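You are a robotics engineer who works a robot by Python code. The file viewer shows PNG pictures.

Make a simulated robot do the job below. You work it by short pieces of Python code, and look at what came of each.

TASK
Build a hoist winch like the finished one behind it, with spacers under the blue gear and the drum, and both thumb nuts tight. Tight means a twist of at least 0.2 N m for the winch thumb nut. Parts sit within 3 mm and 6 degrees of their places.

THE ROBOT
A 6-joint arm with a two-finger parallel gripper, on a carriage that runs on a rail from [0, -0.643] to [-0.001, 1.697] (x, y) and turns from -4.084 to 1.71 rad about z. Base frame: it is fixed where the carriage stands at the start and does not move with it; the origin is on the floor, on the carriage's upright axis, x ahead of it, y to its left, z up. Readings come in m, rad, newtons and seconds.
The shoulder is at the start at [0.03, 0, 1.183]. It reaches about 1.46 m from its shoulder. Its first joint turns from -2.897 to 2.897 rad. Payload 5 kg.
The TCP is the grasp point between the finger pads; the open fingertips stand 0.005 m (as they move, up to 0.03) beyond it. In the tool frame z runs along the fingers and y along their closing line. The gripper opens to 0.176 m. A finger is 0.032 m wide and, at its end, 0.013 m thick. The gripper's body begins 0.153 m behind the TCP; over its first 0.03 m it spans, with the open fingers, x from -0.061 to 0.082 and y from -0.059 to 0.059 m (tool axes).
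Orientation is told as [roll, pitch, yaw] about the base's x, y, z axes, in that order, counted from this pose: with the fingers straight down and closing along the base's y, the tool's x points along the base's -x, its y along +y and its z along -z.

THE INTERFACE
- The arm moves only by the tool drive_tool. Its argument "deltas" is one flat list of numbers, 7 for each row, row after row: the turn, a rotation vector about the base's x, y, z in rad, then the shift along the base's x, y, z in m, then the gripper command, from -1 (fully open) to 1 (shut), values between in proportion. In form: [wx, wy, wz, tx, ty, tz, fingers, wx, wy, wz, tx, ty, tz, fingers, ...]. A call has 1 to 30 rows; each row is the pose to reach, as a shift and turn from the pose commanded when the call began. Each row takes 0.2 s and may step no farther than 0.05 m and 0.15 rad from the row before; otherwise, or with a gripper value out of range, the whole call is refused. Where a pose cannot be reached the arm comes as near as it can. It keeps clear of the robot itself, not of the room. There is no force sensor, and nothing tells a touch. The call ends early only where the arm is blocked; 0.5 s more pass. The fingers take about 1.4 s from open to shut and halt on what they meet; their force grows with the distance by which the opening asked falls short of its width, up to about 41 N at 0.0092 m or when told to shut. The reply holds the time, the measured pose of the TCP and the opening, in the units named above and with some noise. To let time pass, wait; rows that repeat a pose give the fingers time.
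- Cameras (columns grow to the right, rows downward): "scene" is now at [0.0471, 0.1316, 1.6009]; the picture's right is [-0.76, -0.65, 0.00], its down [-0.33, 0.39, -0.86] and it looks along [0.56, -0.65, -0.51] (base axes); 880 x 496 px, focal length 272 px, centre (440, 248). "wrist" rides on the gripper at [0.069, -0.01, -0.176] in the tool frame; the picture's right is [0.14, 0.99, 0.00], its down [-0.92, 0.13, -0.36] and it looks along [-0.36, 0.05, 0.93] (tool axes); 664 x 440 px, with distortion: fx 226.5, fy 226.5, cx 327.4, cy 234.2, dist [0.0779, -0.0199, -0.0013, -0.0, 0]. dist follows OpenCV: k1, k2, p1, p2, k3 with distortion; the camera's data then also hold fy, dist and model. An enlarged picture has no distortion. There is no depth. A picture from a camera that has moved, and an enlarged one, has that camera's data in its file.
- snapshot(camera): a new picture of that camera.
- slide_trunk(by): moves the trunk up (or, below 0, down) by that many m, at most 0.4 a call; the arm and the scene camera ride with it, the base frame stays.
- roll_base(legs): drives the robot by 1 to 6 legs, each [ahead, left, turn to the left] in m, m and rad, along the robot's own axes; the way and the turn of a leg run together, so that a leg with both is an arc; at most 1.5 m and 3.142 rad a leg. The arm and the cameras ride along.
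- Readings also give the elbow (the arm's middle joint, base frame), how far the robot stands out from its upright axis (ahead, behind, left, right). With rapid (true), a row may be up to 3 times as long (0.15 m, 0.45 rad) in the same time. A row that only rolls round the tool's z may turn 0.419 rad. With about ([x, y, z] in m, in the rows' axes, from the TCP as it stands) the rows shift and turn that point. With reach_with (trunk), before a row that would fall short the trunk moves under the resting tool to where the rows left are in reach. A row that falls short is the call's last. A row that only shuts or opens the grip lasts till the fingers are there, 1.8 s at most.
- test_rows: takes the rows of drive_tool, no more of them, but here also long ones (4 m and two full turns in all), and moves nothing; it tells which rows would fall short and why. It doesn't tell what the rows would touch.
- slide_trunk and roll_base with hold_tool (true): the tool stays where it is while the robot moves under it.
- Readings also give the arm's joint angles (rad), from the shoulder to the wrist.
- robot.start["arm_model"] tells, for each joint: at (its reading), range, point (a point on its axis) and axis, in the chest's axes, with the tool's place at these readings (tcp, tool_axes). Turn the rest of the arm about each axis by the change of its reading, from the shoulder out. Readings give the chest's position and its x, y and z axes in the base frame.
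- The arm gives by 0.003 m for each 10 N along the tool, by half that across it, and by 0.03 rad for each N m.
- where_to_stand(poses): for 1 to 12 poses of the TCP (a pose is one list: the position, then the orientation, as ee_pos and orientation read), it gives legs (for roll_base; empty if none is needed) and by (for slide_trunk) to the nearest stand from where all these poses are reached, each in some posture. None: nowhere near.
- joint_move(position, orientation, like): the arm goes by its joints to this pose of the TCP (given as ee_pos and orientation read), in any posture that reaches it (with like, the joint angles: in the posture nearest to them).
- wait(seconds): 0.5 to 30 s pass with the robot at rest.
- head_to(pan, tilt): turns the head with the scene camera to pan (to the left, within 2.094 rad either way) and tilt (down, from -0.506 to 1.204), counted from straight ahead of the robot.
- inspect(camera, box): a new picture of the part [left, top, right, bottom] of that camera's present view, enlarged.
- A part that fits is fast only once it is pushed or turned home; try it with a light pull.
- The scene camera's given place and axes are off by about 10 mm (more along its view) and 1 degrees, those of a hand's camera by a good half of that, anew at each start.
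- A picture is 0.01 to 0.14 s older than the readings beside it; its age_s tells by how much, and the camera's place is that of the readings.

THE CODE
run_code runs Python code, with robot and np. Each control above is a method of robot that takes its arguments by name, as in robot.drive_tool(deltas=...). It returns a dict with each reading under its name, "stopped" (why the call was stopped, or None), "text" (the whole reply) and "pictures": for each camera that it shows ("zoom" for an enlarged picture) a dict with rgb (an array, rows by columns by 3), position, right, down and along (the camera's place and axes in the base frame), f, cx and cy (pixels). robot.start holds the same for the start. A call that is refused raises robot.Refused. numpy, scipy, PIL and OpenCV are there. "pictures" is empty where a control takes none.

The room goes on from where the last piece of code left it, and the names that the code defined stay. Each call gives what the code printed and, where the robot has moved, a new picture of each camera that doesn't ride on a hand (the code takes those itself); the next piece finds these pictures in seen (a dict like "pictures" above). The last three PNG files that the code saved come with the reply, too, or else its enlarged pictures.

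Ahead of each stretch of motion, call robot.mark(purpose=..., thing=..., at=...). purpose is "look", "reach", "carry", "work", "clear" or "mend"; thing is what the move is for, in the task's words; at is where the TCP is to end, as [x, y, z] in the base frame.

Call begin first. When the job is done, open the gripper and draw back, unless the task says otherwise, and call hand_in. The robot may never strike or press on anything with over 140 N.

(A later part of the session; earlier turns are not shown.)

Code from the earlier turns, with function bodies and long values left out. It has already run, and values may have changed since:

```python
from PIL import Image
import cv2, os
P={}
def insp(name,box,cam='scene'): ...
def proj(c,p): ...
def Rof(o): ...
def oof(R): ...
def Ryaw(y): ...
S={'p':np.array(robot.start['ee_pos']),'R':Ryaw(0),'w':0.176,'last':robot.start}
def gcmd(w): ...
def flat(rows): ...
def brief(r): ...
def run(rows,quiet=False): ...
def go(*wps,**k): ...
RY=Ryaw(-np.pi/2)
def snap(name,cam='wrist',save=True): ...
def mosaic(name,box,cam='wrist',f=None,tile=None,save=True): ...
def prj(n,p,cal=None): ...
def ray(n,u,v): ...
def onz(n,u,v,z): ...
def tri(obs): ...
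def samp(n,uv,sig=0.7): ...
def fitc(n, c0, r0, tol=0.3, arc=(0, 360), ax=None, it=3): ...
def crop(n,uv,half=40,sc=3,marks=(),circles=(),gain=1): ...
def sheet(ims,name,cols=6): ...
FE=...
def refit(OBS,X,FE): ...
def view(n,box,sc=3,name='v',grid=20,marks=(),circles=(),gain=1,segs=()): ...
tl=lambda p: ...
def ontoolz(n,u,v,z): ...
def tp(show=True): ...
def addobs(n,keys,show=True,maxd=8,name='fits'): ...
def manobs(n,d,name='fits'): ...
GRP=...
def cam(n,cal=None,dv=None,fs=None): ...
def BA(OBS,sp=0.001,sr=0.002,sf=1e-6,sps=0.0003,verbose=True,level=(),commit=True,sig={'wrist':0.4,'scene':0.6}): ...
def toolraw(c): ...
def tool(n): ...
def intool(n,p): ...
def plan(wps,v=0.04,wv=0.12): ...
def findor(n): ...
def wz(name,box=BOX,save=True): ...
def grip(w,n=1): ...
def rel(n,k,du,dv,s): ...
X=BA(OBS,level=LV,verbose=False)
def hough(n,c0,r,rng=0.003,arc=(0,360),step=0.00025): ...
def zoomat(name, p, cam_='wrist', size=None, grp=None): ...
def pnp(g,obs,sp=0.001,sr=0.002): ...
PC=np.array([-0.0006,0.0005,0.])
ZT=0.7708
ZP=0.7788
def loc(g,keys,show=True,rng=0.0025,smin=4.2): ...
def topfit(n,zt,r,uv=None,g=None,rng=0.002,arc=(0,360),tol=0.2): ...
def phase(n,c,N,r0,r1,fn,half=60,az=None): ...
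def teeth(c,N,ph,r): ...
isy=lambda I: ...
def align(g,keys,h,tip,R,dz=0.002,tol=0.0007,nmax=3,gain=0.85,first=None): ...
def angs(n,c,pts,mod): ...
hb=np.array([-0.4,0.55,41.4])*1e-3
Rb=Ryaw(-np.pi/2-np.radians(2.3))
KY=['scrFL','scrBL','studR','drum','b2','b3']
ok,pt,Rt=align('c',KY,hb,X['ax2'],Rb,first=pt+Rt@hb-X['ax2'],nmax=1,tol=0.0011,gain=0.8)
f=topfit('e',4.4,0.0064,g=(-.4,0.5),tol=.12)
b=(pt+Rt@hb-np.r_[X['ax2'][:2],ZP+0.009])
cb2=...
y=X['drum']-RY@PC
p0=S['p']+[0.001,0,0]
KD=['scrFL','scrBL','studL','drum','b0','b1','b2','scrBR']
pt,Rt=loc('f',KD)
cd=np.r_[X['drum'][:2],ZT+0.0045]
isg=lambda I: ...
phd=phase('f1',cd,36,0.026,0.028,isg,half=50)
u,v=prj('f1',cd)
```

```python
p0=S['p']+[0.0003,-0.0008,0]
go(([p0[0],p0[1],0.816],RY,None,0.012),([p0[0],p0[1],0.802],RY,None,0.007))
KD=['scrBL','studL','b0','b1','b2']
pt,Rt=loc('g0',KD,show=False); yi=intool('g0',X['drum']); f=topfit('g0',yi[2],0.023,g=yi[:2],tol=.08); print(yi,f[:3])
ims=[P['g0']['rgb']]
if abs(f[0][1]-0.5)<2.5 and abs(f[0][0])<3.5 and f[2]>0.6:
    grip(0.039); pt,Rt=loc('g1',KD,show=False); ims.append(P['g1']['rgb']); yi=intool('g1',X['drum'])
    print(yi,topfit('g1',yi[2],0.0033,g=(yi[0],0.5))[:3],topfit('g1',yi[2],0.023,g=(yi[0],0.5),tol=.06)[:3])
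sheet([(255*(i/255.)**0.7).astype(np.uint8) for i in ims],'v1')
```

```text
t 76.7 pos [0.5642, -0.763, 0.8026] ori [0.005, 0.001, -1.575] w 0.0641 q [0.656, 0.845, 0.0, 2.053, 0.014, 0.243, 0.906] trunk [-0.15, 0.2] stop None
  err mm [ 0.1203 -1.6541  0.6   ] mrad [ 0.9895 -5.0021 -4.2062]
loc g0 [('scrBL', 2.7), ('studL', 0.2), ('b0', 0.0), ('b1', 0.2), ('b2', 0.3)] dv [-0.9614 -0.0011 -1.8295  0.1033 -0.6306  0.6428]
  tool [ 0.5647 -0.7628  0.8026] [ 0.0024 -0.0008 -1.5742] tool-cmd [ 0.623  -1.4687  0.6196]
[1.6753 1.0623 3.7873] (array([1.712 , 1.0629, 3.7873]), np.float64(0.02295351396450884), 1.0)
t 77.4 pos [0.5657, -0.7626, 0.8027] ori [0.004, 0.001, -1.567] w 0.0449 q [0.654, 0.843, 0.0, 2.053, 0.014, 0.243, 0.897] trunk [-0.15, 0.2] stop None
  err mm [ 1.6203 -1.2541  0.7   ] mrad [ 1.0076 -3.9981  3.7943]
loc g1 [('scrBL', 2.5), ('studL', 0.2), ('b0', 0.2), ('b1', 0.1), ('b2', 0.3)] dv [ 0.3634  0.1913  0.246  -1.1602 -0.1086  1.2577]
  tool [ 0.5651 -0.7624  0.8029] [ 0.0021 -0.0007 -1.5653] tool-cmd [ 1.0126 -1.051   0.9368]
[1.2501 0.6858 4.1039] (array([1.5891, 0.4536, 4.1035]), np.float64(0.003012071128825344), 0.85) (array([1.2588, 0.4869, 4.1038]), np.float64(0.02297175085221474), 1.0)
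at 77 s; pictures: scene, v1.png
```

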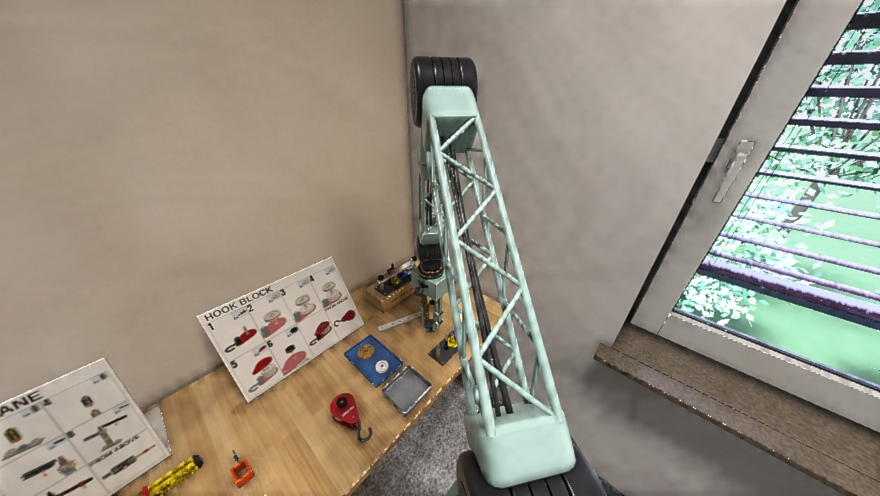

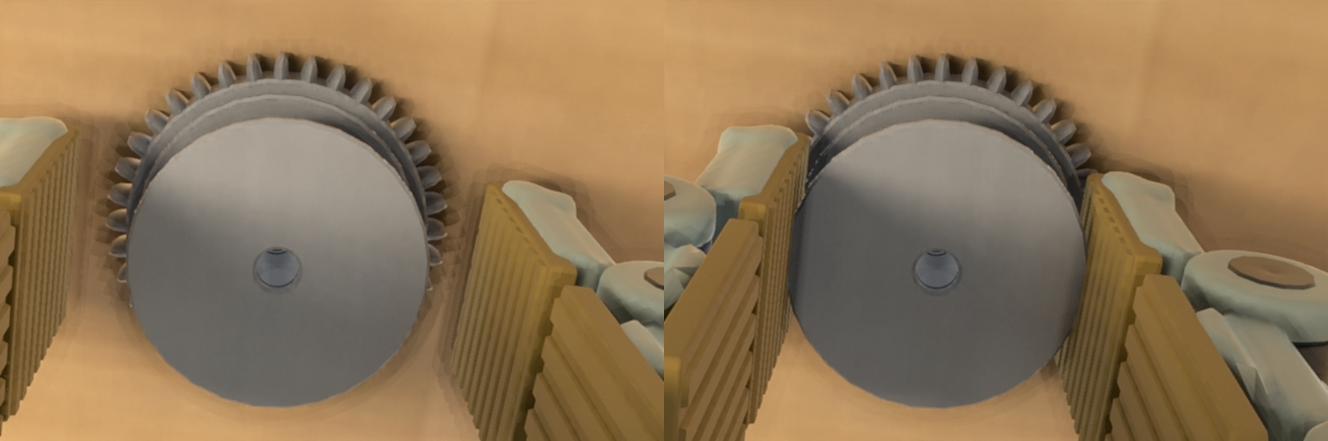

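```python
hd=np.array([1.26,0.5,32.1])*1e-3
Rd=Ryaw(-np.pi/2+np.radians(0.9))
t=X['ax3']-Rd@(hd*[1,1,0])+[-0.0012,0.0003,0]
robot.mark(purpose='carry',thing='drum',at=[float(t[0]),float(t[1]),0.829])
go((S['p']+[0,0,0.025],RY,None,0.015),([0.552,-0.772,0.868],Rd,None,0.045),([0.51,-0.805,0.89],Rd,None,0.045),([t[0],t[1],0.888],Rd,None,0.03),([t[0],t[1],0.871],Rd,None,0.008))
KY=['scrFL','scrBL','studL','b2','b3','b4','b5']
pt,Rt=loc('h',KY+['ax1','ax2','studR'])
print(topfit('h',4.1,0.023,g=(1.2,0.5),tol=.06)[:3],'bottom-tip',(pt+Rt@hd-X['ax3'])*1e3)
mosaic('h1',[280,130,390,260],save=False); GRP['h1']='h'
cg=pt+Rt@(hd-[0,0,0.0045]); ph=phase('h1',cg,36,0.026,0.028,lambda I:I[...,0]-0.5*I[...,2],half=35); print(ph)
u,v=prj('h1',cg); view('h1',[u-190,v-300,u+190,v+180],2.5,'v1',marks=teeth(cg,36,ph[0],0.0285)+teeth(cb2,12,24.3,0.0105),gain=1.6);
```

```text
t 80.1 pos [0.4501, -0.8235, 0.872] ori [0.003, 0.002, -1.556] w 0.0449 q [0.845, 0.712, 0.0, 2.15, 0.01, 0.278, 0.702] trunk [-0.15, 0.2] stop None
  err mm [-0.3986  2.0109  1.    ] mrad [ 2.0455 -2.9691 -0.9146]
loc h [('scrFL', 0.1), ('scrBL', 0.2), ('b2', 0.2), ('b3', 0.2), ('b4', 0.1), ('b5', 0.7), ('ax1', 28.0), ('ax2', 6.6), ('studR', 0.1)] dv [ 3.0242  0.0288  1.036   1.7929  0.0869 -0.4824]
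  tool [ 0.4505 -0.8239  0.872 ] [ 0.0003  0.0026 -1.5558] tool-cmd [-0.0212  1.5846  0.9698]
(array([1.1993, 0.5927, 4.1   ]), np.float64(0.022989589618883626), 1.0) bottom-tip [-1.2121  1.9681  4.9774]
h1 4 (789, 961, 3)
(np.float64(-3.1710050255315068), 0.9351097908330396)
at 80 s; pictures: scene, fits.png, v1.png
```

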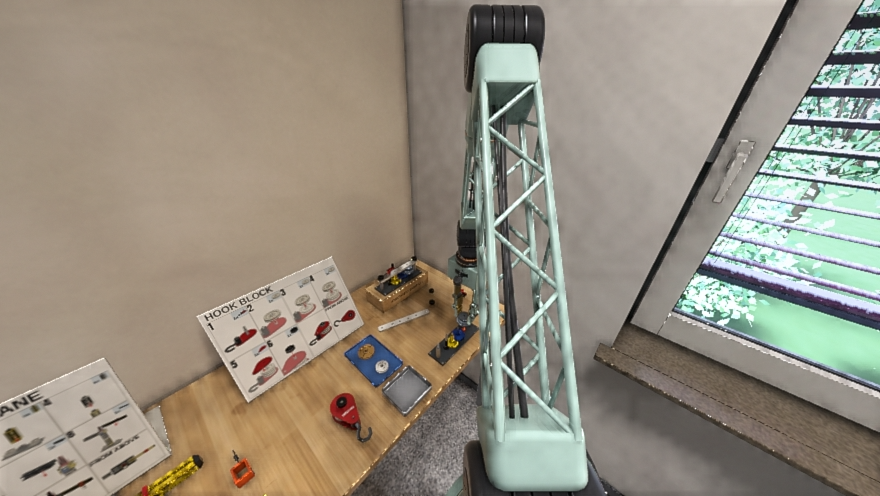

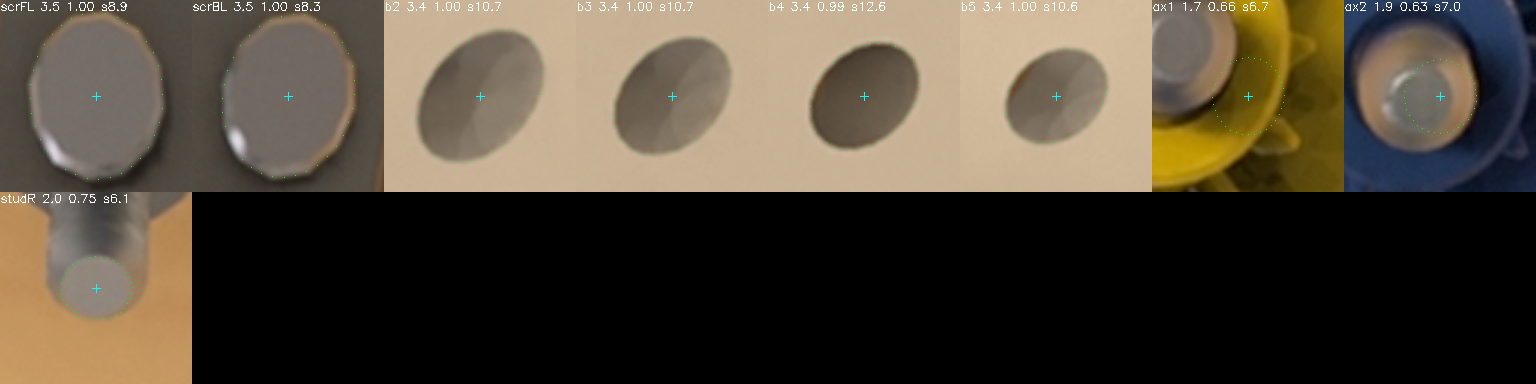

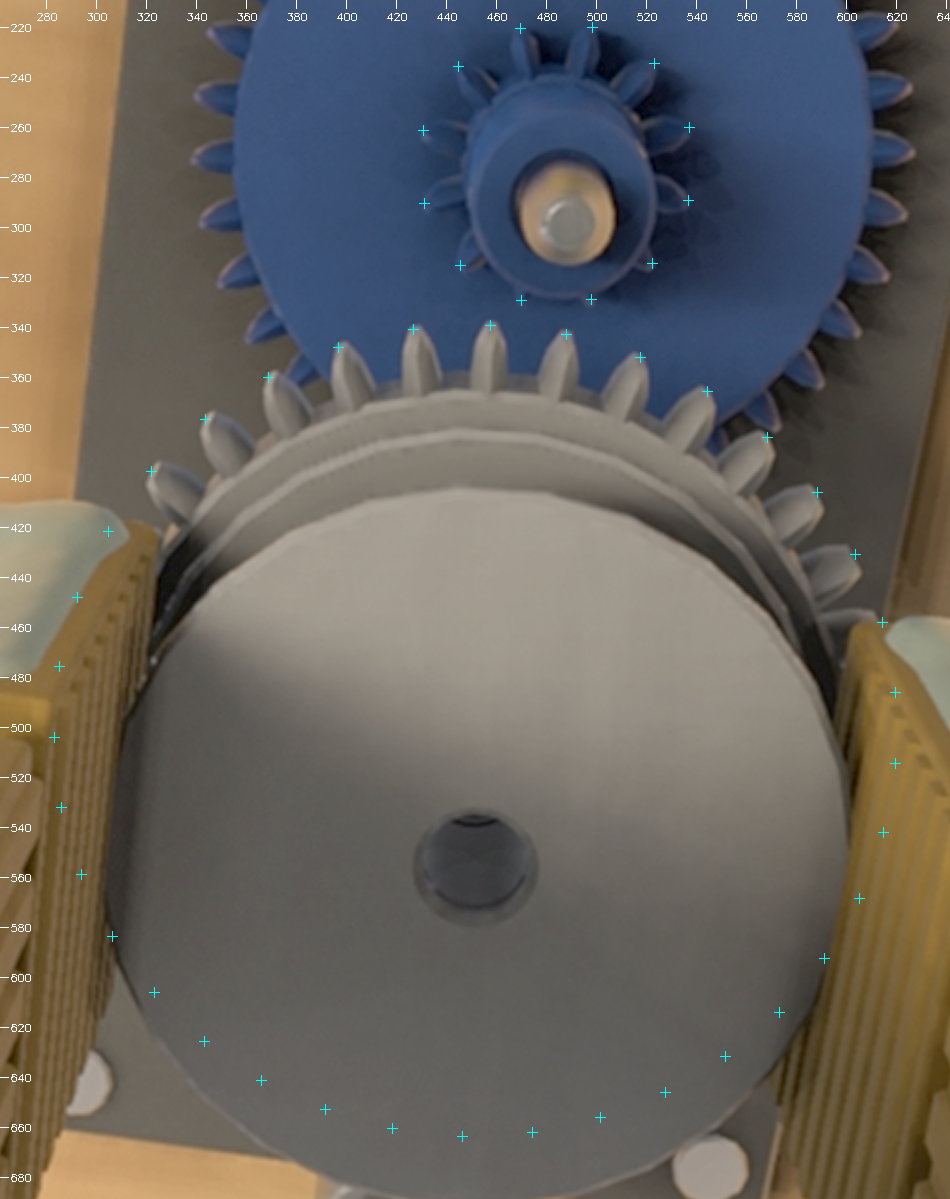

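```python
KY=['scrFL','scrBL','b2','b3','b4','b5','studR']
ok,pt,Rt=align('i',KY,hd,X['ax3'],Rd,first=pt+Rt@hd-X['ax3'],nmax=1,tol=0.0011,gain=0.8)
if ok:
    e=pt+Rt@hd-X['ax3']; p0=S['p']-[0.4*e[0],0.4*e[1],0]
    go(([p0[0],p0[1],0.860],Rd,None,0.004),([p0[0],p0[1],0.842],Rd,None,0.006))
    pt,Rt=loc('j',KY,show=False); f=topfit('j',4.1,0.023,g=(1.2,0.5),tol=.06); print(f[:3],'bottom-tip',(pt+Rt@hd-X['ax3'])*1e3)
    view('j',[90,0,460,440],2.3,'v1',gain=1.5)
```

```text
t 80.7 pos [0.452, -0.8255, 0.8703] ori [0.0, 0.005, -1.555] w 0.0449 q [0.843, 0.719, 0.0, 2.142, 0.009, 0.283, 0.703] trunk [-0.15, 0.2] stop None
  err mm [0.5317 1.5853 2.2774] mrad [4.9994 0.0788 0.0884]
loc i0 [('scrFL', 0.2), ('scrBL', 0.2), ('b2', 0.1), ('b3', 0.1), ('b4', 0.2), ('b5', 0.6), ('studR', 0.1)] dv [ 0.303  -0.5651  0.2667  0.5052 -0.3407  1.0059]
  tool [ 0.4523 -0.8257  0.8696] [-0.001   0.0036 -1.5559] tool-cmd [0.7842 1.414  1.5315]
  offset mm [0.5203 0.2556 2.5624]
t 82.3 pos [0.45, -0.8264, 0.8439] ori [0.002, 0.005, -1.555] w 0.0449 q [0.845, 0.761, 0.0, 2.145, 0.014, 0.239, 0.696] trunk [-0.15, 0.2] stop None
  err mm [-1.2602  0.7876  1.9   ] mrad [ 5.0309 -1.921   0.0834]
loc j [('scrBL', 0.2), ('b2', 0.2), ('b3', 0.3), ('b4', 0.1), ('b5', 0.7), ('studR', 0.3)] dv [-0.5122 -2.345   0.9956  0.6455  0.5147 -0.2498]
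  tool [ 0.4515 -0.826   0.8426] [ 0.0003  0.0034 -1.556 ] tool-cmd [0.2614 1.2306 0.6198]
(array([1.1867, 0.5293, 4.1   ]), np.float64(0.022948963679790237), 1.0) bottom-tip [ -0.167   -0.0374 -24.3716]
at 82 s; pictures: scene, v1.png
```

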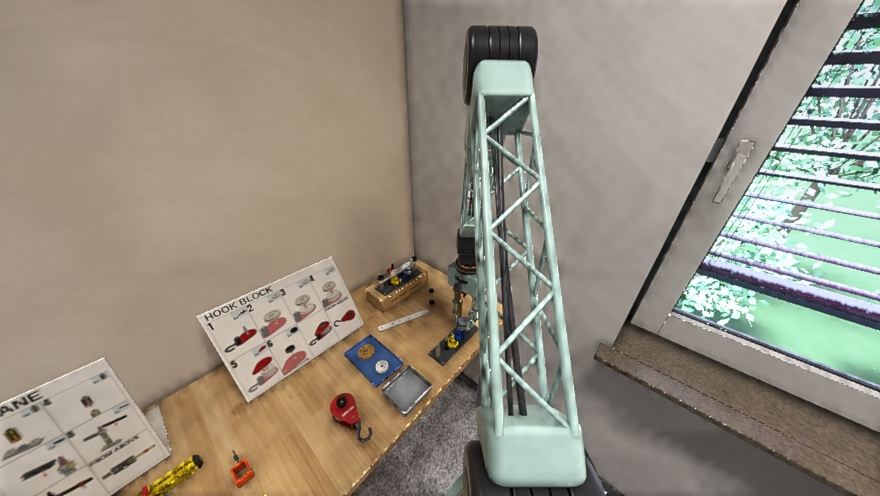

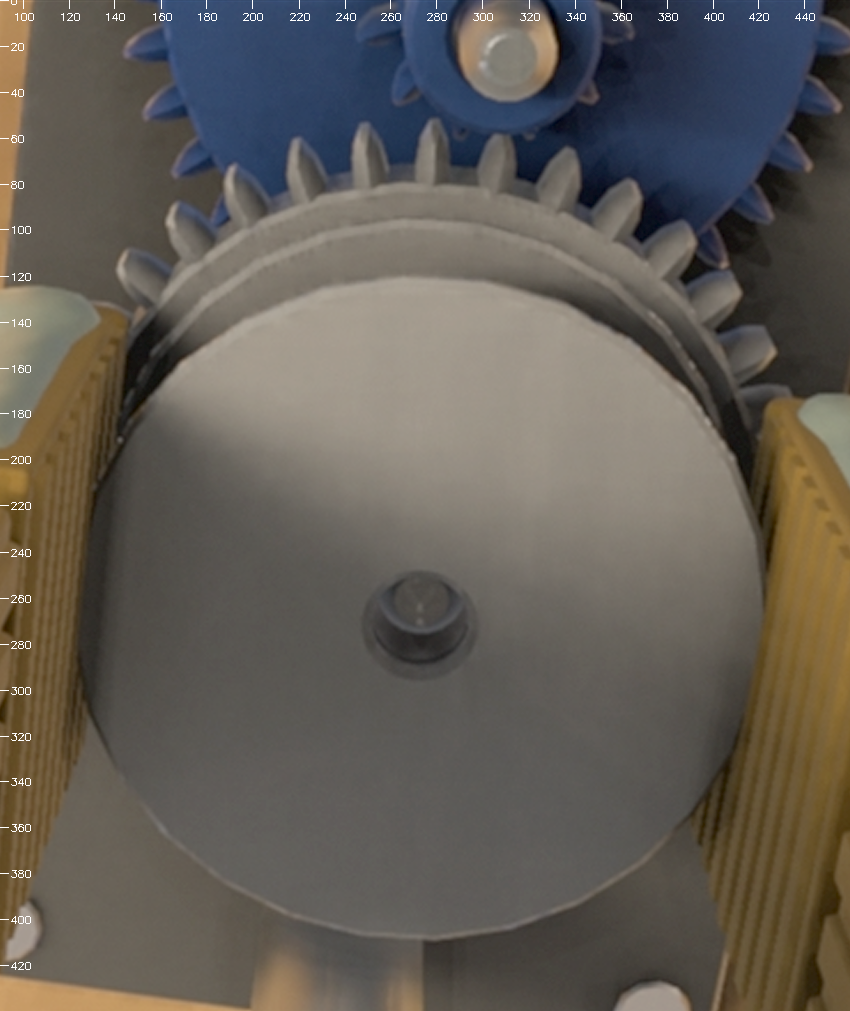

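```python
go(([p0[0],p0[1],0.828],Rd,None,0.004))
pt,Rt=loc('k',KY,show=False); f=topfit('k',4.1,0.023,g=(1.2,0.5),tol=.06); b=(pt+Rt@hd-np.r_[X['ax3'][:2],ZP+0.018]); print(f[:3],'bottom',b*1e3)
if b[2]<0.002 and abs(f[0][0]-1.2)<1:
    robot.mark(purpose='clear',thing='drum',at=[float(p0[0]),float(p0[1]),0.88])
    grip(0.062); pt,Rt=loc('k2',KY,show=False)
    c,sc=hough('k2',np.r_[X['ax3'][:2],ZP+.046],0.023,0.002); print(fitc('k2',c,0.023,tol=.06),X['ax3'])
    view('k2',[60,0,490,440],2,'v2',gain=1.5)
zoomat('ks',X['ax2'],'scene'); view('ks',[320,160,560,380],4,'v1',gain=1.5);
```

```text
t 83.3 pos [0.4521, -0.8261, 0.8282] ori [0.002, 0.007, -1.555] w 0.0449 q [0.846, 0.784, 0.0, 2.143, 0.021, 0.216, 0.688] trunk [-0.15, 0.2] stop None
  err mm [0.8398 1.0876 0.2   ] mrad [ 7.0306 -1.8895  0.0814]
loc k [('b2', 0.2), ('b3', 0.2), ('b4', 0.1), ('b5', 1.0), ('studR', 0.2)] dv [ 1.5812  1.1181  1.0283  0.8885  0.4587 -0.1889]
  tool [ 0.4515 -0.826   0.8284] [ 0.0015  0.0044 -1.5544] tool-cmd [0.2223 1.1736 0.4415]
(array([1.1629, 0.5619, 4.0999]), np.float64(0.02296141536274763), 1.0) bottom [-0.1714 -0.0602 -0.4518]
t 84.3 pos [0.4513, -0.8284, 0.828] ori [0.002, 0.007, -1.555] w 0.0613 q [0.848, 0.784, 0.0, 2.142, 0.023, 0.22, 0.684] trunk [-0.15, 0.2] stop None
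  err mm [ 0.0398 -1.2124  0.    ] mrad [ 7.0306 -1.8895  0.0814]
loc k2 [('b2', 0.2), ('b3', 0.1), ('b4', 0.1), ('b5', 0.8), ('studR', 0.2)] dv [ 0.647   0.1403 -0.832  -0.4821  0.7154  0.3275]
  tool [ 0.4512 -0.8278  0.8284] [ 0.0007  0.0059 -1.555 ] tool-cmd [-0.0183 -0.6216  0.4444]
(array([ 0.4519, -0.8243,  0.8248]), np.float64(0.022936418589100033), 1.0) [ 0.4522 -0.8245  0.8349]
at 84 s; pictures: scene, v2.png, v1.png
```

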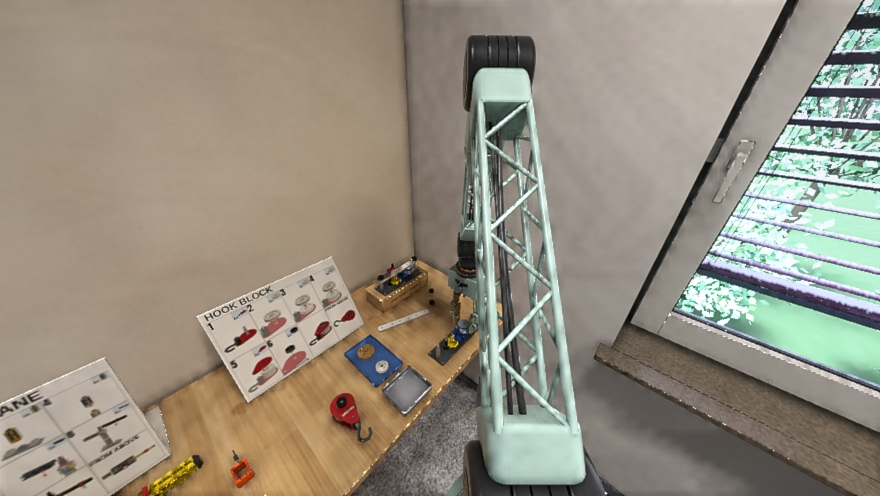

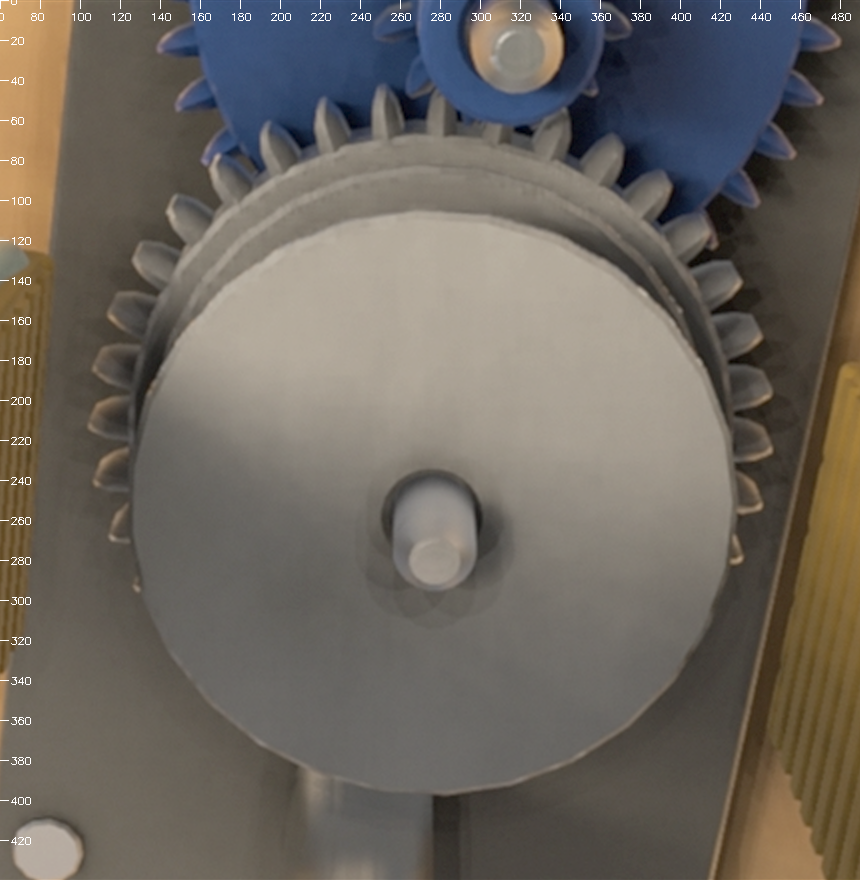

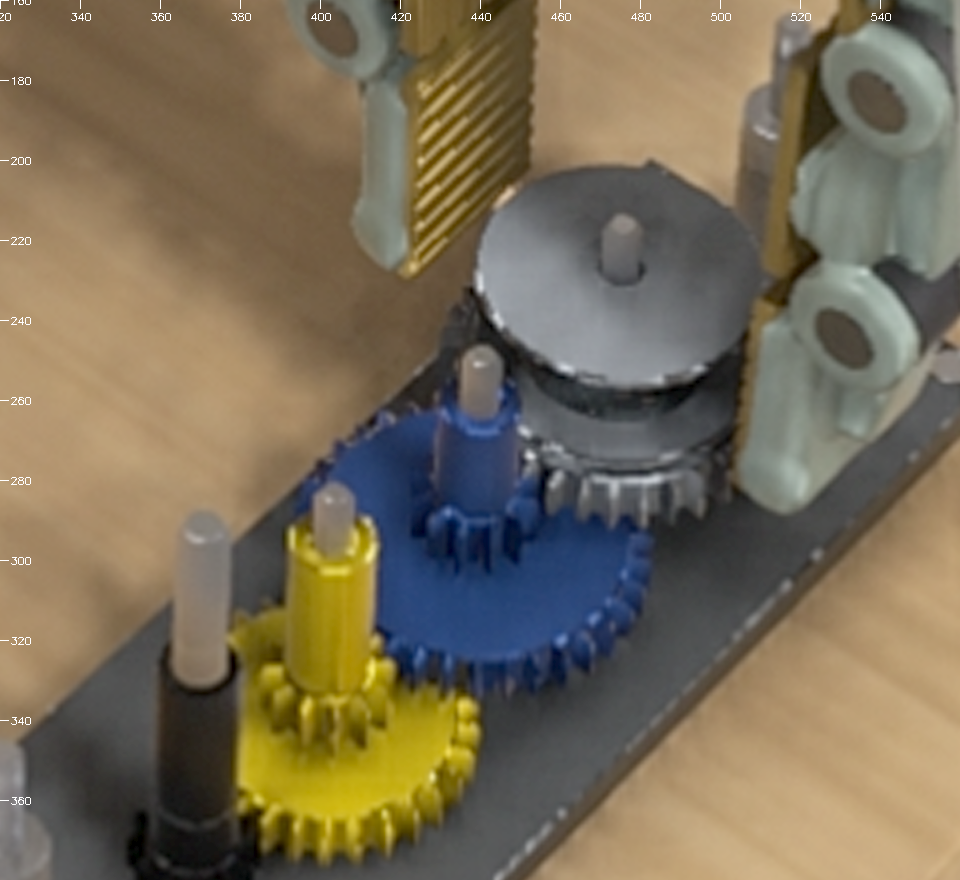

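```python
bc=(X['b0']+X['b5'])/2; d=X['b0']-X['b5']; ang=np.arctan2(d[1],d[0]); print(bc,np.degrees(ang))
Rbar=Ryaw(ang-np.pi)
y=bc-Rbar@PC
robot.mark(purpose='reach',thing='top bar',at=[float(y[0]),float(y[1]),0.791])
p0=S['p']+[0.0005,0,0]
go(([p0[0],p0[1],0.85],Rd,None,0.022),([p0[0],p0[1],0.874],RY,None,0.025),([0.49,-0.807,0.882],Ryaw(-1.64),None,0.045),([y[0]-0.025,y[1]-0.012,0.85],Rbar,0.044,0.045),([y[0]-0.001,y[1],0.83],Rbar,None,0.035),([y[0]-0.001,y[1],0.815],Rbar,None,0.008))
KR=['b0','b1','b2','b3','b4','b5','scrBL','scrFL','studL']
pt,Rt=loc('l',KR)
for k in ('b0','b5'): print(intool('l',X[k]))
mosaic('l1',[270,60,410,330],f=1000); GRP['l1']='l'
```

```text
[ 0.6713 -0.7162  0.7792] 69.64549433712746
t 86.9 pos [0.6706, -0.7158, 0.8165] ori [-0.001, 0.0, -1.921] w 0.0436 q [0.515, 0.864, 0.0, 1.904, 0.0, 0.372, 1.405] trunk [-0.15, 0.2] stop None
  err mm [ 0.5101 -0.2999  1.5   ] mrad [0.3455 0.9384 5.0495]
loc l [('b0', 0.5), ('b1', 0.3), ('b2', 0.2), ('b3', 0.2), ('b4', 0.3), ('b5', 0.4), ('scrBL', 0.1), ('scrFL', 0.1)] dv [-0.4034  0.2743 -0.1502  0.2659  0.0939 -0.2154]
  tool [ 0.6707 -0.7152  0.8155] [-0.0027  0.0007 -1.9228] tool-cmd [0.6005 0.2549 0.5191]
[95.2065  1.3756 36.3599]
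[-96.6601   0.7448  36.2397]
l1 8 (1217, 833, 3)
at 87 s; pictures: scene, fits.png, l1.png
```

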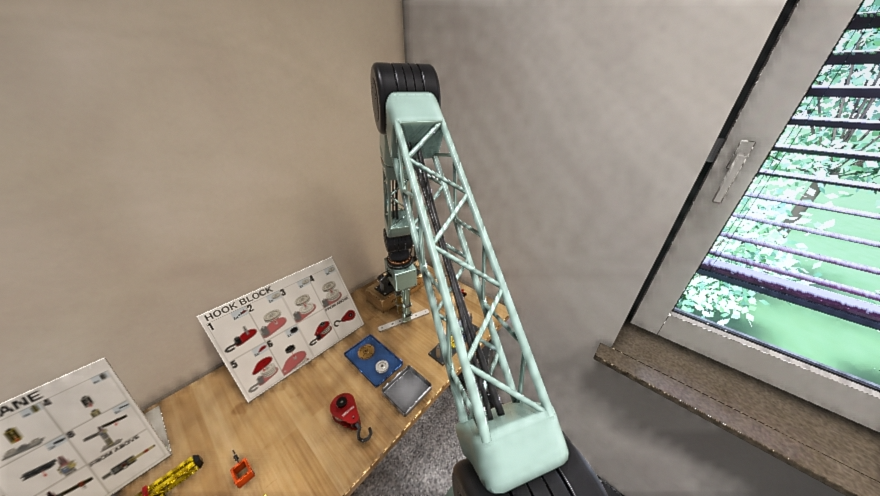

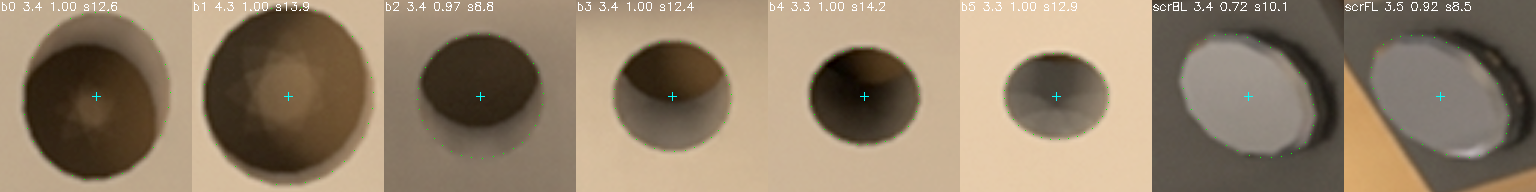

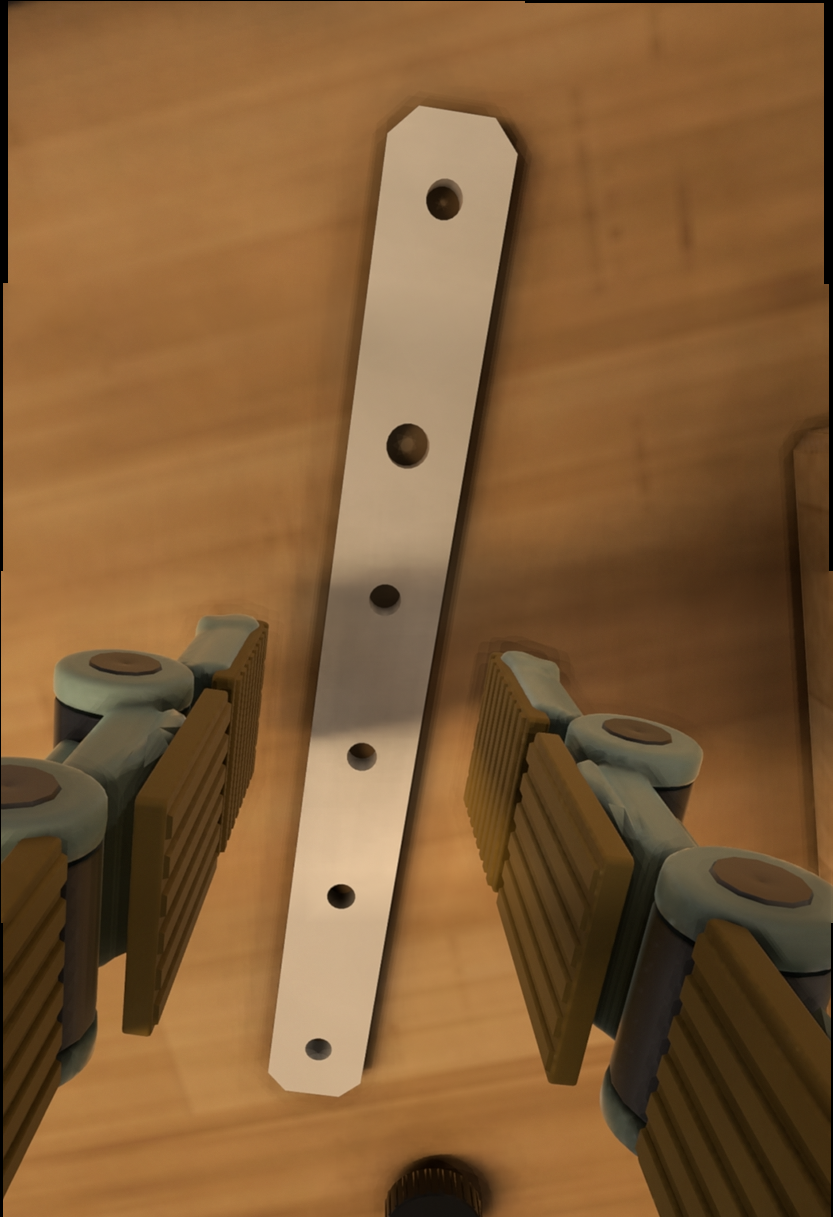

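```python
print('width',np.linalg.norm(onz('l1',333,560,X['b2'][2])-onz('l1',447,578,X['b2'][2])))
p0=S['p']+[0.0003,0,0]
go((p0+[0,0,-0.013],Rbar,None,0.013),(p0+[0,0,-0.0243],Rbar,None,0.006))
pt,Rt=loc('m0',KR[:8],show=False); h0=[intool('m0',X[k]) for k in ('b0','b5')]; print(h0)
if 10<(h0[0][2]+h0[1][2])/2<13 and abs(h0[0][1]+h0[1][1]-1)/2<2.5:
    grip(0.016)
    def holes(g,H):
        # fit the held bar's holes in the tool frame; H: name -> tool coordinates (mm)
        pt,Rt=tool(g); out={}; ims=[]
        for k,h in H.items():
            n=g+'_h'+k; c0=pt+Rt@h*1e-3
            if zoomat(n,c0,grp=g) is None: continue
            c,sc=hough(n,c0,FE[k][1],0.003); c,rr,q=fitc(n,c,FE[k][1],tol=0.2); out[k]=intool(n,c)
            im=crop(n,prj(n,c),32,3,marks=[c],circles=[(c,rr)],gain=1.3); cv2.putText(im,f'{k} {rr*1e3:.2f} {q:.2f} s{sc:.1f}',(0,10),0,.4,(255,255,255)); ims.append(im)
        sheet(ims,'holes',8); return out
    H0={k:intool('m0',X[k]) for k in KR[:6]}
    pt,Rt=loc('m1',['scrBL','scrFL','studL'],show=False); HB=holes('m1',H0)
    for k in HB: print(k,H0[k],HB[k])
    Image.fromarray(P['m1']['rgb']).save('v1.png')
```

```text
width 0.024331880697335082
t 88.2 pos [0.6721, -0.7152, 0.7921] ori [0.001, 0.002, -1.921] w 0.0436 q [0.515, 0.897, 0.0, 1.902, 0.005, 0.34, 1.403] trunk [-0.15, 0.2] stop None
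  err mm [1.7101 0.3001 1.4   ] mrad [ 1.5314 -1.6294  5.0485]
loc m0 [('b0', 0.4), ('b1', 0.4), ('b3', 0.4), ('b4', 0.3), ('b5', 0.7), ('scrBL', 0.1), ('scrFL', 0.1)] dv [ 1.0105 -1.3845 -1.252  -0.3581  0.1596  0.4276]
  tool [ 0.6717 -0.7142  0.7917] [-0.0006  0.0007 -1.9229] tool-cmd [1.3355 1.3038 0.9878]
[array([93.8795,  0.6622, 12.5394]), array([-97.9871,   0.0548,  12.4006])]
t 88.9 pos [0.6721, -0.7153, 0.792] ori [0.001, 0.002, -1.921] w 0.0241 q [0.515, 0.897, 0.0, 1.902, 0.005, 0.34, 1.403] trunk [-0.15, 0.2] stop None
  err mm [1.7101 0.2001 1.3   ] mrad [ 1.5314 -1.6294  5.0485]
loc m1 [('scrBL', 0.1), ('scrFL', 0.1)] dv [ 0.4207 -0.2089 -0.7046 -0.6197  0.59   -0.0009]
  tool [ 0.6713 -0.7139  0.7912] [-0.0013 -0.0004 -1.9222] tool-cmd [0.9266 1.5789 0.5265]
b0 [93.8795  0.6622 12.5394] [93.7677  0.7003 12.5394]
b1 [49.893   0.6325 12.5067] [49.805   0.5879 12.5068]
b2 [18.3843  0.518  12.4819] [19.1038  0.3461 12.4819]
b3 [-17.6295   0.4162  12.4428] [-17.6055   0.4505  12.4428]
b4 [-53.6221   0.3168  12.4464] [-53.5906   0.3722  12.4463]
b5 [-97.9871   0.0548  12.4006] [-98.0364   0.2859  12.4003]
at 89 s; pictures: scene, holes.png, v1.png
```

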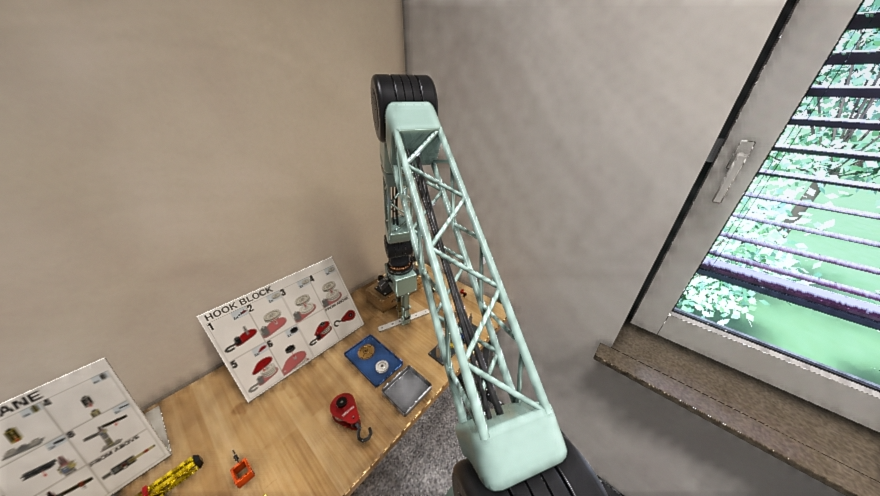

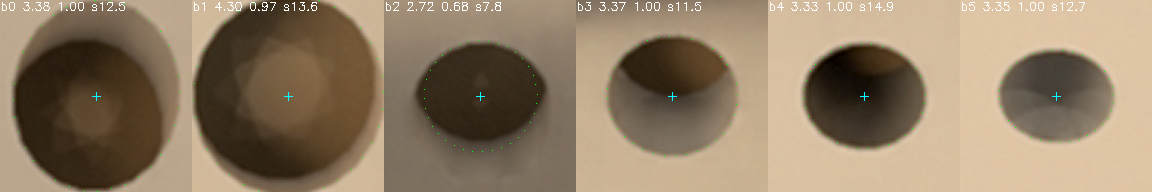

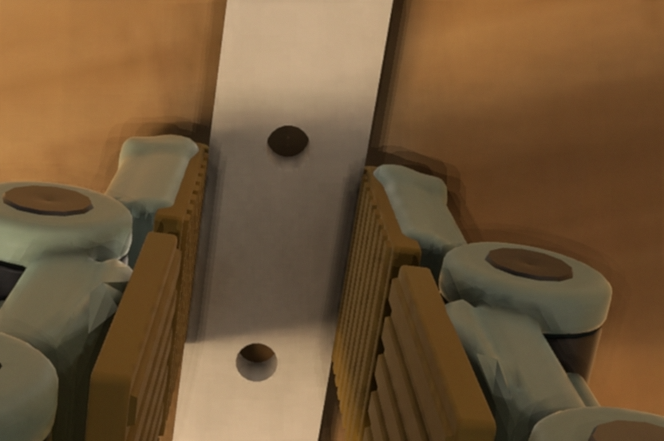

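```python
HB['b2']=H0['b2']
cm=(X['studL']+X['studR'])/2; hm=(HB['b0']+HB['b5'])/2*1e-3
Rp=Ryaw(-np.pi/2+0.0)
t=cm-Rp@(hm*[1,1,0])+[-0.0006,-0.0005,0]
robot.mark(purpose='carry',thing='top bar',at=[float(t[0]),float(t[1]),0.846])
go((S['p']+[0,0,0.02],Rbar,None,0.01),([0.655,-0.72,0.86],Ryaw(-1.89),None,0.03),([0.58,-0.74,0.895],Ryaw(-1.72),None,0.04),([0.49,-0.763,0.898],Rp,None,0.04),([t[0],t[1],0.893],Rp,None,0.02),([t[0],t[1],0.879],Rp,None,0.007))
KP=['scrFL','scrBL','scrFR','scrBR','sFL','s2']; FE['sFL']=(0,.0033,[]); FE['s2']=(0,.0033,[])
pt,Rt=loc('n',KP); H1=holes('n',HB)
PN=dict(zip(KR[:6],['studL','stub','ax1','ax2','ax3','studR']))
for k in H1: print(k,H1[k]-HB[k],'offset',(pt+Rt@(HB[k]*1e-3+[0,0,.008])-X[PN[k]])*1e3)
mosaic('n1',[250,60,430,330],f=1000); GRP['n1']='n'
```

```text
t 92.4 pos [0.4516, -0.7686, 0.8797] ori [-0.002, 0.001, -1.57] w 0.0241 q [0.778, 0.679, 0.0, 2.232, -0.002, 0.234, 0.791] trunk [-0.15, 0.2] stop None
  err mm [0.7445 2.524  0.7   ] mrad [0.9992 2.0004 0.7973]
loc n [('scrFL', 0.2), ('scrBL', 0.3), ('scrBR', 0.1)] dv [ 0.8634 -0.6947 -0.8326  0.6888 -0.0654 -0.0239]
  tool [ 0.4518 -0.769   0.8792] [-0.0032  0.0012 -1.5695] tool-cmd [0.9688 2.1607 0.1779]
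b0 [-0.0011 -0.018   0.0001] offset [ 0.5077  1.5129 12.5968]
b1 [-0.0238 -0.0234  0.    ] offset [ 0.3186  1.5955 63.6453]
b2 [-0.0469  0.0073 -0.0001] offset [ 0.2336  1.727  23.8027]
b3 [ 0.0127  0.0091 -0.    ] offset [ 0.1857  1.794  23.8076]
b4 [ 0.0122  0.0351 -0.0001] offset [ 0.0223  2.014  23.7711]
b5 [-0.0059  0.0379 -0.0001] offset [ 0.1028  1.8581 12.5172]
n1 8 (1216, 919, 3)
at 92 s; pictures: scene, fits.png, holes.png, n1.png
```

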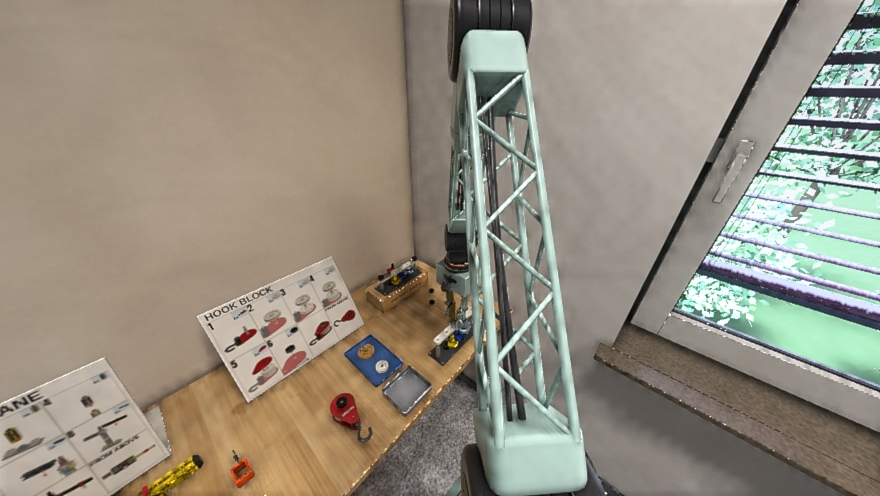

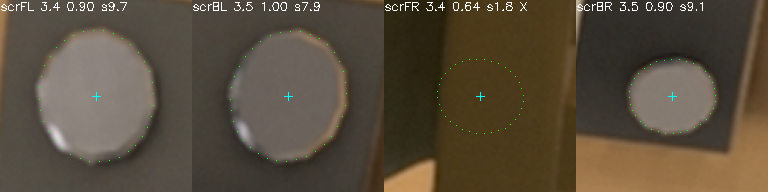

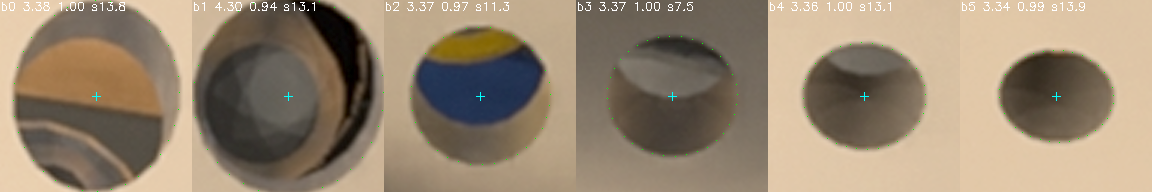

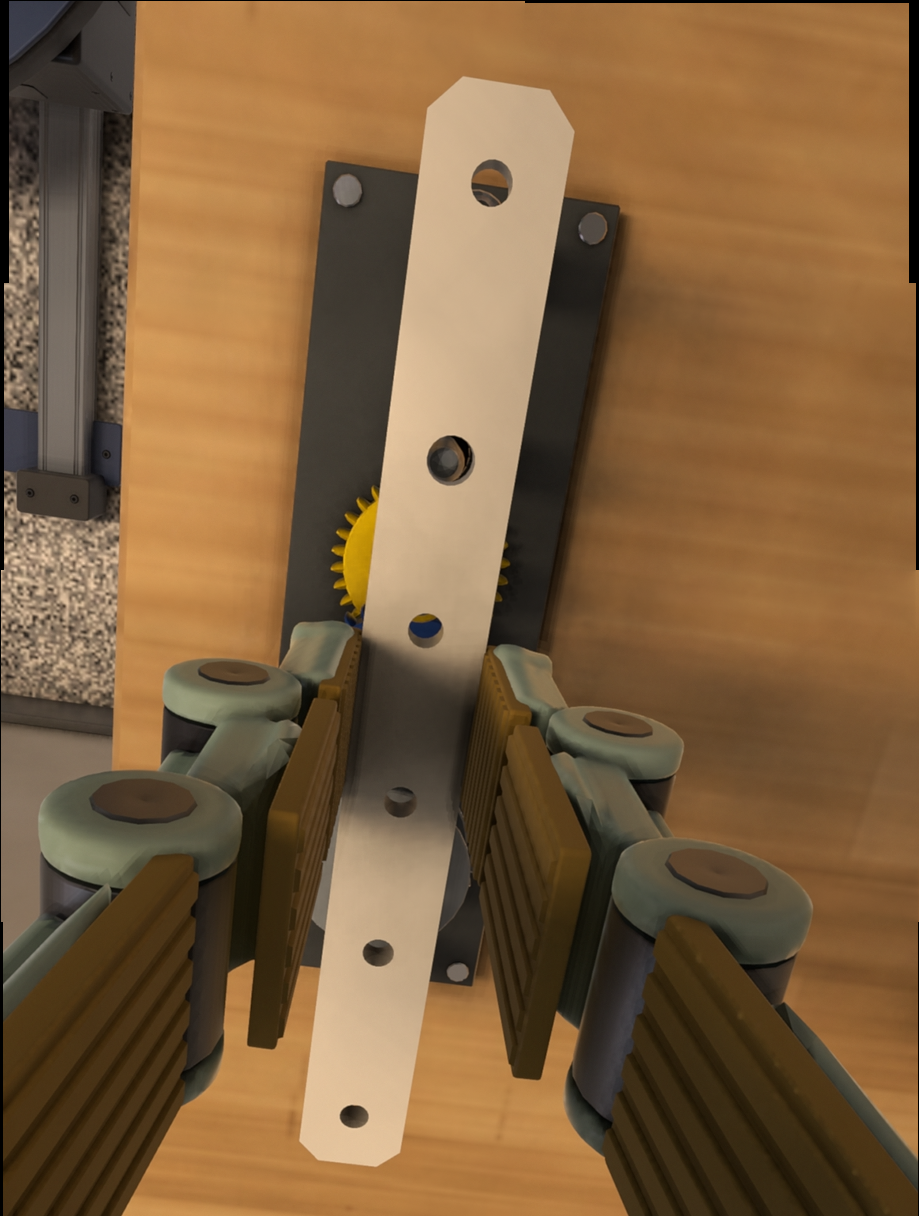

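```python
def barstate(g):
    pt,Rt=loc(g,['scrFL','scrBL','scrBR'],show=False); H1=holes(g,{k:HB[k] for k in('b0','b1','b4','b5')})
    for k in H1: print(k,'slip',(H1[k]-HB[k])[:2],'offset',(pt+Rt@(H1[k]*1e-3+[0,0,.008])-X[PN[k]])*1e3)
    n=g+'_hb1'; c,sc=hough(n,[0.452,-0.721,0.8545],0.0028,0.002); c,rr,q=fitc(n,c,0.0028,tol=0.15); print('pinion top',c,rr,q,'hole-top',(pt+Rt@(H1['b1']*1e-3+[0,0,.008])-c)*1e3)
    return pt,Rt,H1
go((S['p']+[-0.0003,-0.0014,-0.002],Rp,None,0.003))
pt,Rt,H1=barstate('o')
```

```text
t 93.0 pos [0.4506, -0.772, 0.8774] ori [-0.002, 0.003, -1.57] w 0.0241 q [0.784, 0.682, 0.0, 2.231, 0.003, 0.23, 0.784] trunk [-0.15, 0.2] stop None
  err mm [0.0445 0.524  0.4   ] mrad [2.9992 2.0012 0.7993]
loc o [('scrFL', 0.3), ('scrBL', 0.3), ('scrBR', 0.1)] dv [ 0.5966 -0.3833  0.3981  0.3205  0.0061  0.4275]
  tool [ 0.4508 -0.7713  0.8773] [-0.0039  0.0031 -1.5697] tool-cmd [0.2688 1.272  0.2885]
b0 slip [-0.0019 -0.0274] offset [-0.5145 -0.7384 10.8891]
b1 slip [-0.0076  0.0035] offset [-0.6811 -0.6613 61.8524]
b4 slip [0.0044 0.0257] offset [-0.975  -0.2305 21.7777]
b5 slip [-0.0115  0.0452] offset [-0.8833 -0.4022 10.4375]
pinion top [ 0.4517 -0.7204  0.8545] 0.002859352159273004 0.7583333333333333 hole-top [-0.4273 -1.0206  2.4353]
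at 93 s; pictures: scene, holes.png
```

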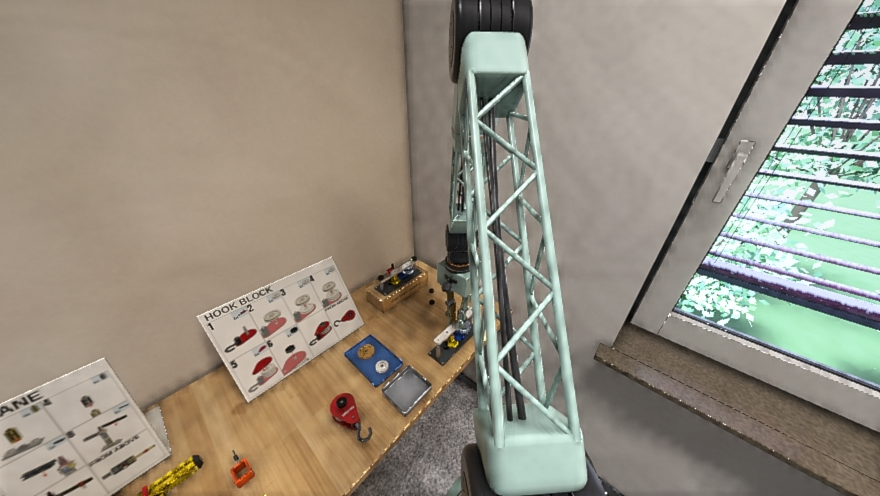

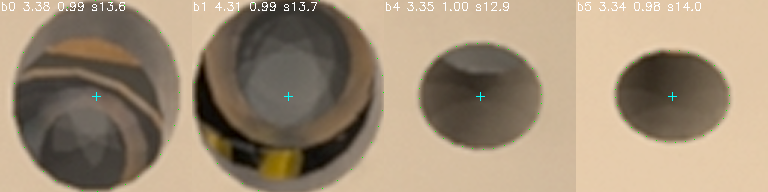

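```python
go((S['p']+[0.0005,0.0005,-0.009],Rp,None,0.003))
pt,Rt,H1=barstate('p')
```

```text
t 94.1 pos [0.4518, -0.7703, 0.8679] ori [-0.002, 0.001, -1.57] w 0.0241 q [0.78, 0.698, 0.0, 2.231, -0.002, 0.215, 0.789] trunk [-0.15, 0.2] stop None
  err mm [ 0.7445  1.724  -0.1   ] mrad [0.9992 2.0004 0.7973]
loc p [('scrFL', 0.1), ('scrBL', 0.1), ('scrBR', 0.1)] dv [-0.1448 -0.9424 -0.7608  0.81    0.0792  1.8888]
  tool [ 0.4521 -0.7705  0.8685] [-0.0044  0.002  -1.5696] tool-cmd [1.0809 1.5501 0.5164]
b0 slip [-0.0011 -0.0203] offset [0.785  0.0178 2.0116]
b1 slip [ 0.0003 -0.0111] offset [ 0.601   0.1019 53.0241]
b4 slip [0.0206 0.0286] offset [ 0.3346  0.5409 13.0654]
b5 slip [-0.0028  0.0327] offset [0.4151 0.3615 1.775 ]
pinion top [ 0.4531 -0.7194  0.8545] 0.0029679050181188635 0.8333333333333334 hole-top [-0.5401 -1.266  -6.3929]
at 94 s; pictures: scene, holes.png
```

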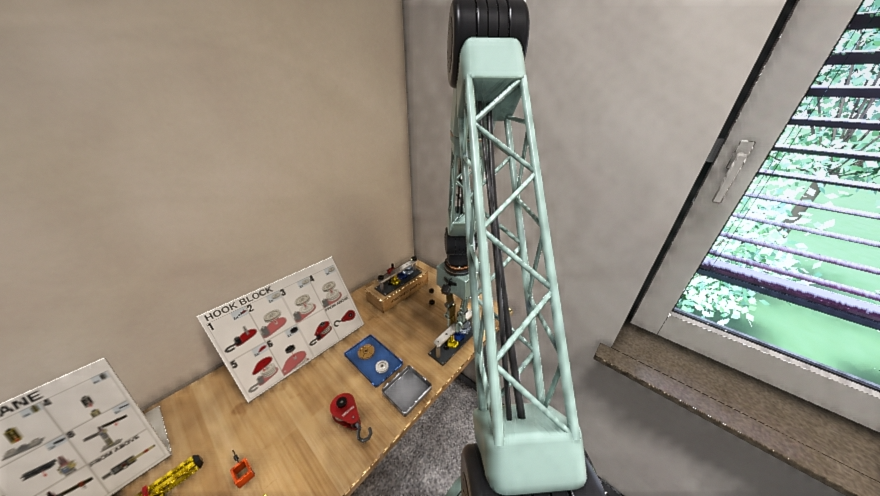

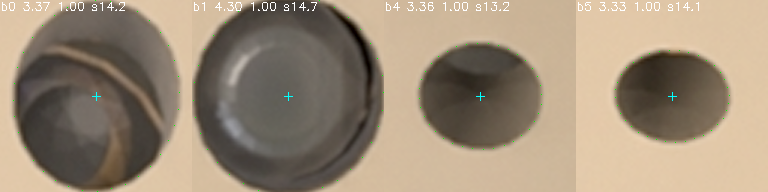

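```python
go((S['p']+[-0.0004,-0.0002,-0.009],Rp,None,0.003))
pt,Rt=loc('q',['scrFL','scrBL','scrBR'],show=False); H1=holes('q',{k:HB[k] for k in('b2','b3','b4','b5')})
for k in H1: print(k,'slip',(H1[k]-HB[k])[:2],'offset',(pt+Rt@(H1[k]*1e-3+[0,0,.008])-X[PN[k]])*1e3)
if np.abs((H1['b4']-HB['b4'])[:2]).max()<0.4 and pt[2]-S['p'][2]<0.0025:
    go((S['p']+[0,0,-0.0145],Rp,None,0.003))
    pt,Rt=loc('r',['scrFL','scrBL','scrBR'],show=False); H1=holes('r',{k:HB[k] for k in('b2','b3','b4','b5')})
    for k in H1: print(k,'slip',(H1[k]-HB[k])[:2],'bottom',(pt+Rt@(H1[k]*1e-3+[0,0,.008])))
mosaic('r1',[250,60,430,330],f=1000); zoomat('rs',X['ax2'],'scene'); view('rs',[280,120,600,420],3.5,'v1',gain=1.3);
```

```text
t 95.2 pos [0.4511, -0.7718, 0.8591] ori [-0.004, 0.006, -1.568] w 0.0241 q [0.782, 0.714, 0.0, 2.229, 0.003, 0.204, 0.782] trunk [-0.15, 0.2] stop None
  err mm [0.4445 0.424  0.1   ] mrad [5.9944 4.0084 2.8083]
loc q [('scrFL', 0.1), ('scrBL', 0.1), ('scrBR', 0.1)] dv [ 0.0859  0.0311 -0.8144 -0.1483  0.0512  0.3101]
  tool [ 0.4518 -0.7713  0.8595] [-0.005   0.0046 -1.5692] tool-cmd [1.1324 0.8894 0.4543]
b2 slip [-0.0388  0.005 ] offset [ 0.1605 -0.6125  4.1419]
b3 slip [0.0019 0.014 ] offset [ 0.1311 -0.5046  4.0229]
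b4 slip [-0.0446  0.0463] offset [ 0.0096 -0.3307  3.8624]
b5 slip [-0.112   0.0772] offset [ 0.1329 -0.5537 -7.5446]
t 96.5 pos [0.4506, -0.7719, 0.846] ori [-0.002, 0.006, -1.568] w 0.0241 q [0.784, 0.735, 0.0, 2.231, 0.017, 0.182, 0.77] trunk [-0.15, 0.2] stop None
  err mm [-0.0555  0.324   1.5   ] mrad [5.9972 2.0084 2.8023]
loc r [('scrFL', 0.2), ('scrBL', 0.2), ('scrBR', 0.0)] dv [-0.0256 -0.6131  0.5843  0.3544  0.0914  1.0126]
  tool [ 0.4518 -0.7712  0.8472] [-0.0034  0.0043 -1.5693] tool-cmd [1.1117 1.0719 2.6912]
b2 slip [ 0.0346 -0.0242] bottom [ 0.4522 -0.7526  0.8268]
b3 slip [0.0414 0.009 ] bottom [ 0.4522 -0.7886  0.8267]
b4 slip [-0.0564  0.0624] bottom [ 0.4522 -0.8247  0.8265]
b5 slip [-0.3067  0.0624] bottom [ 0.4522 -0.8694  0.8264]
r1 8 (1216, 919, 3)
at 96 s; pictures: scene, holes.png, r1.png, v1.png
```

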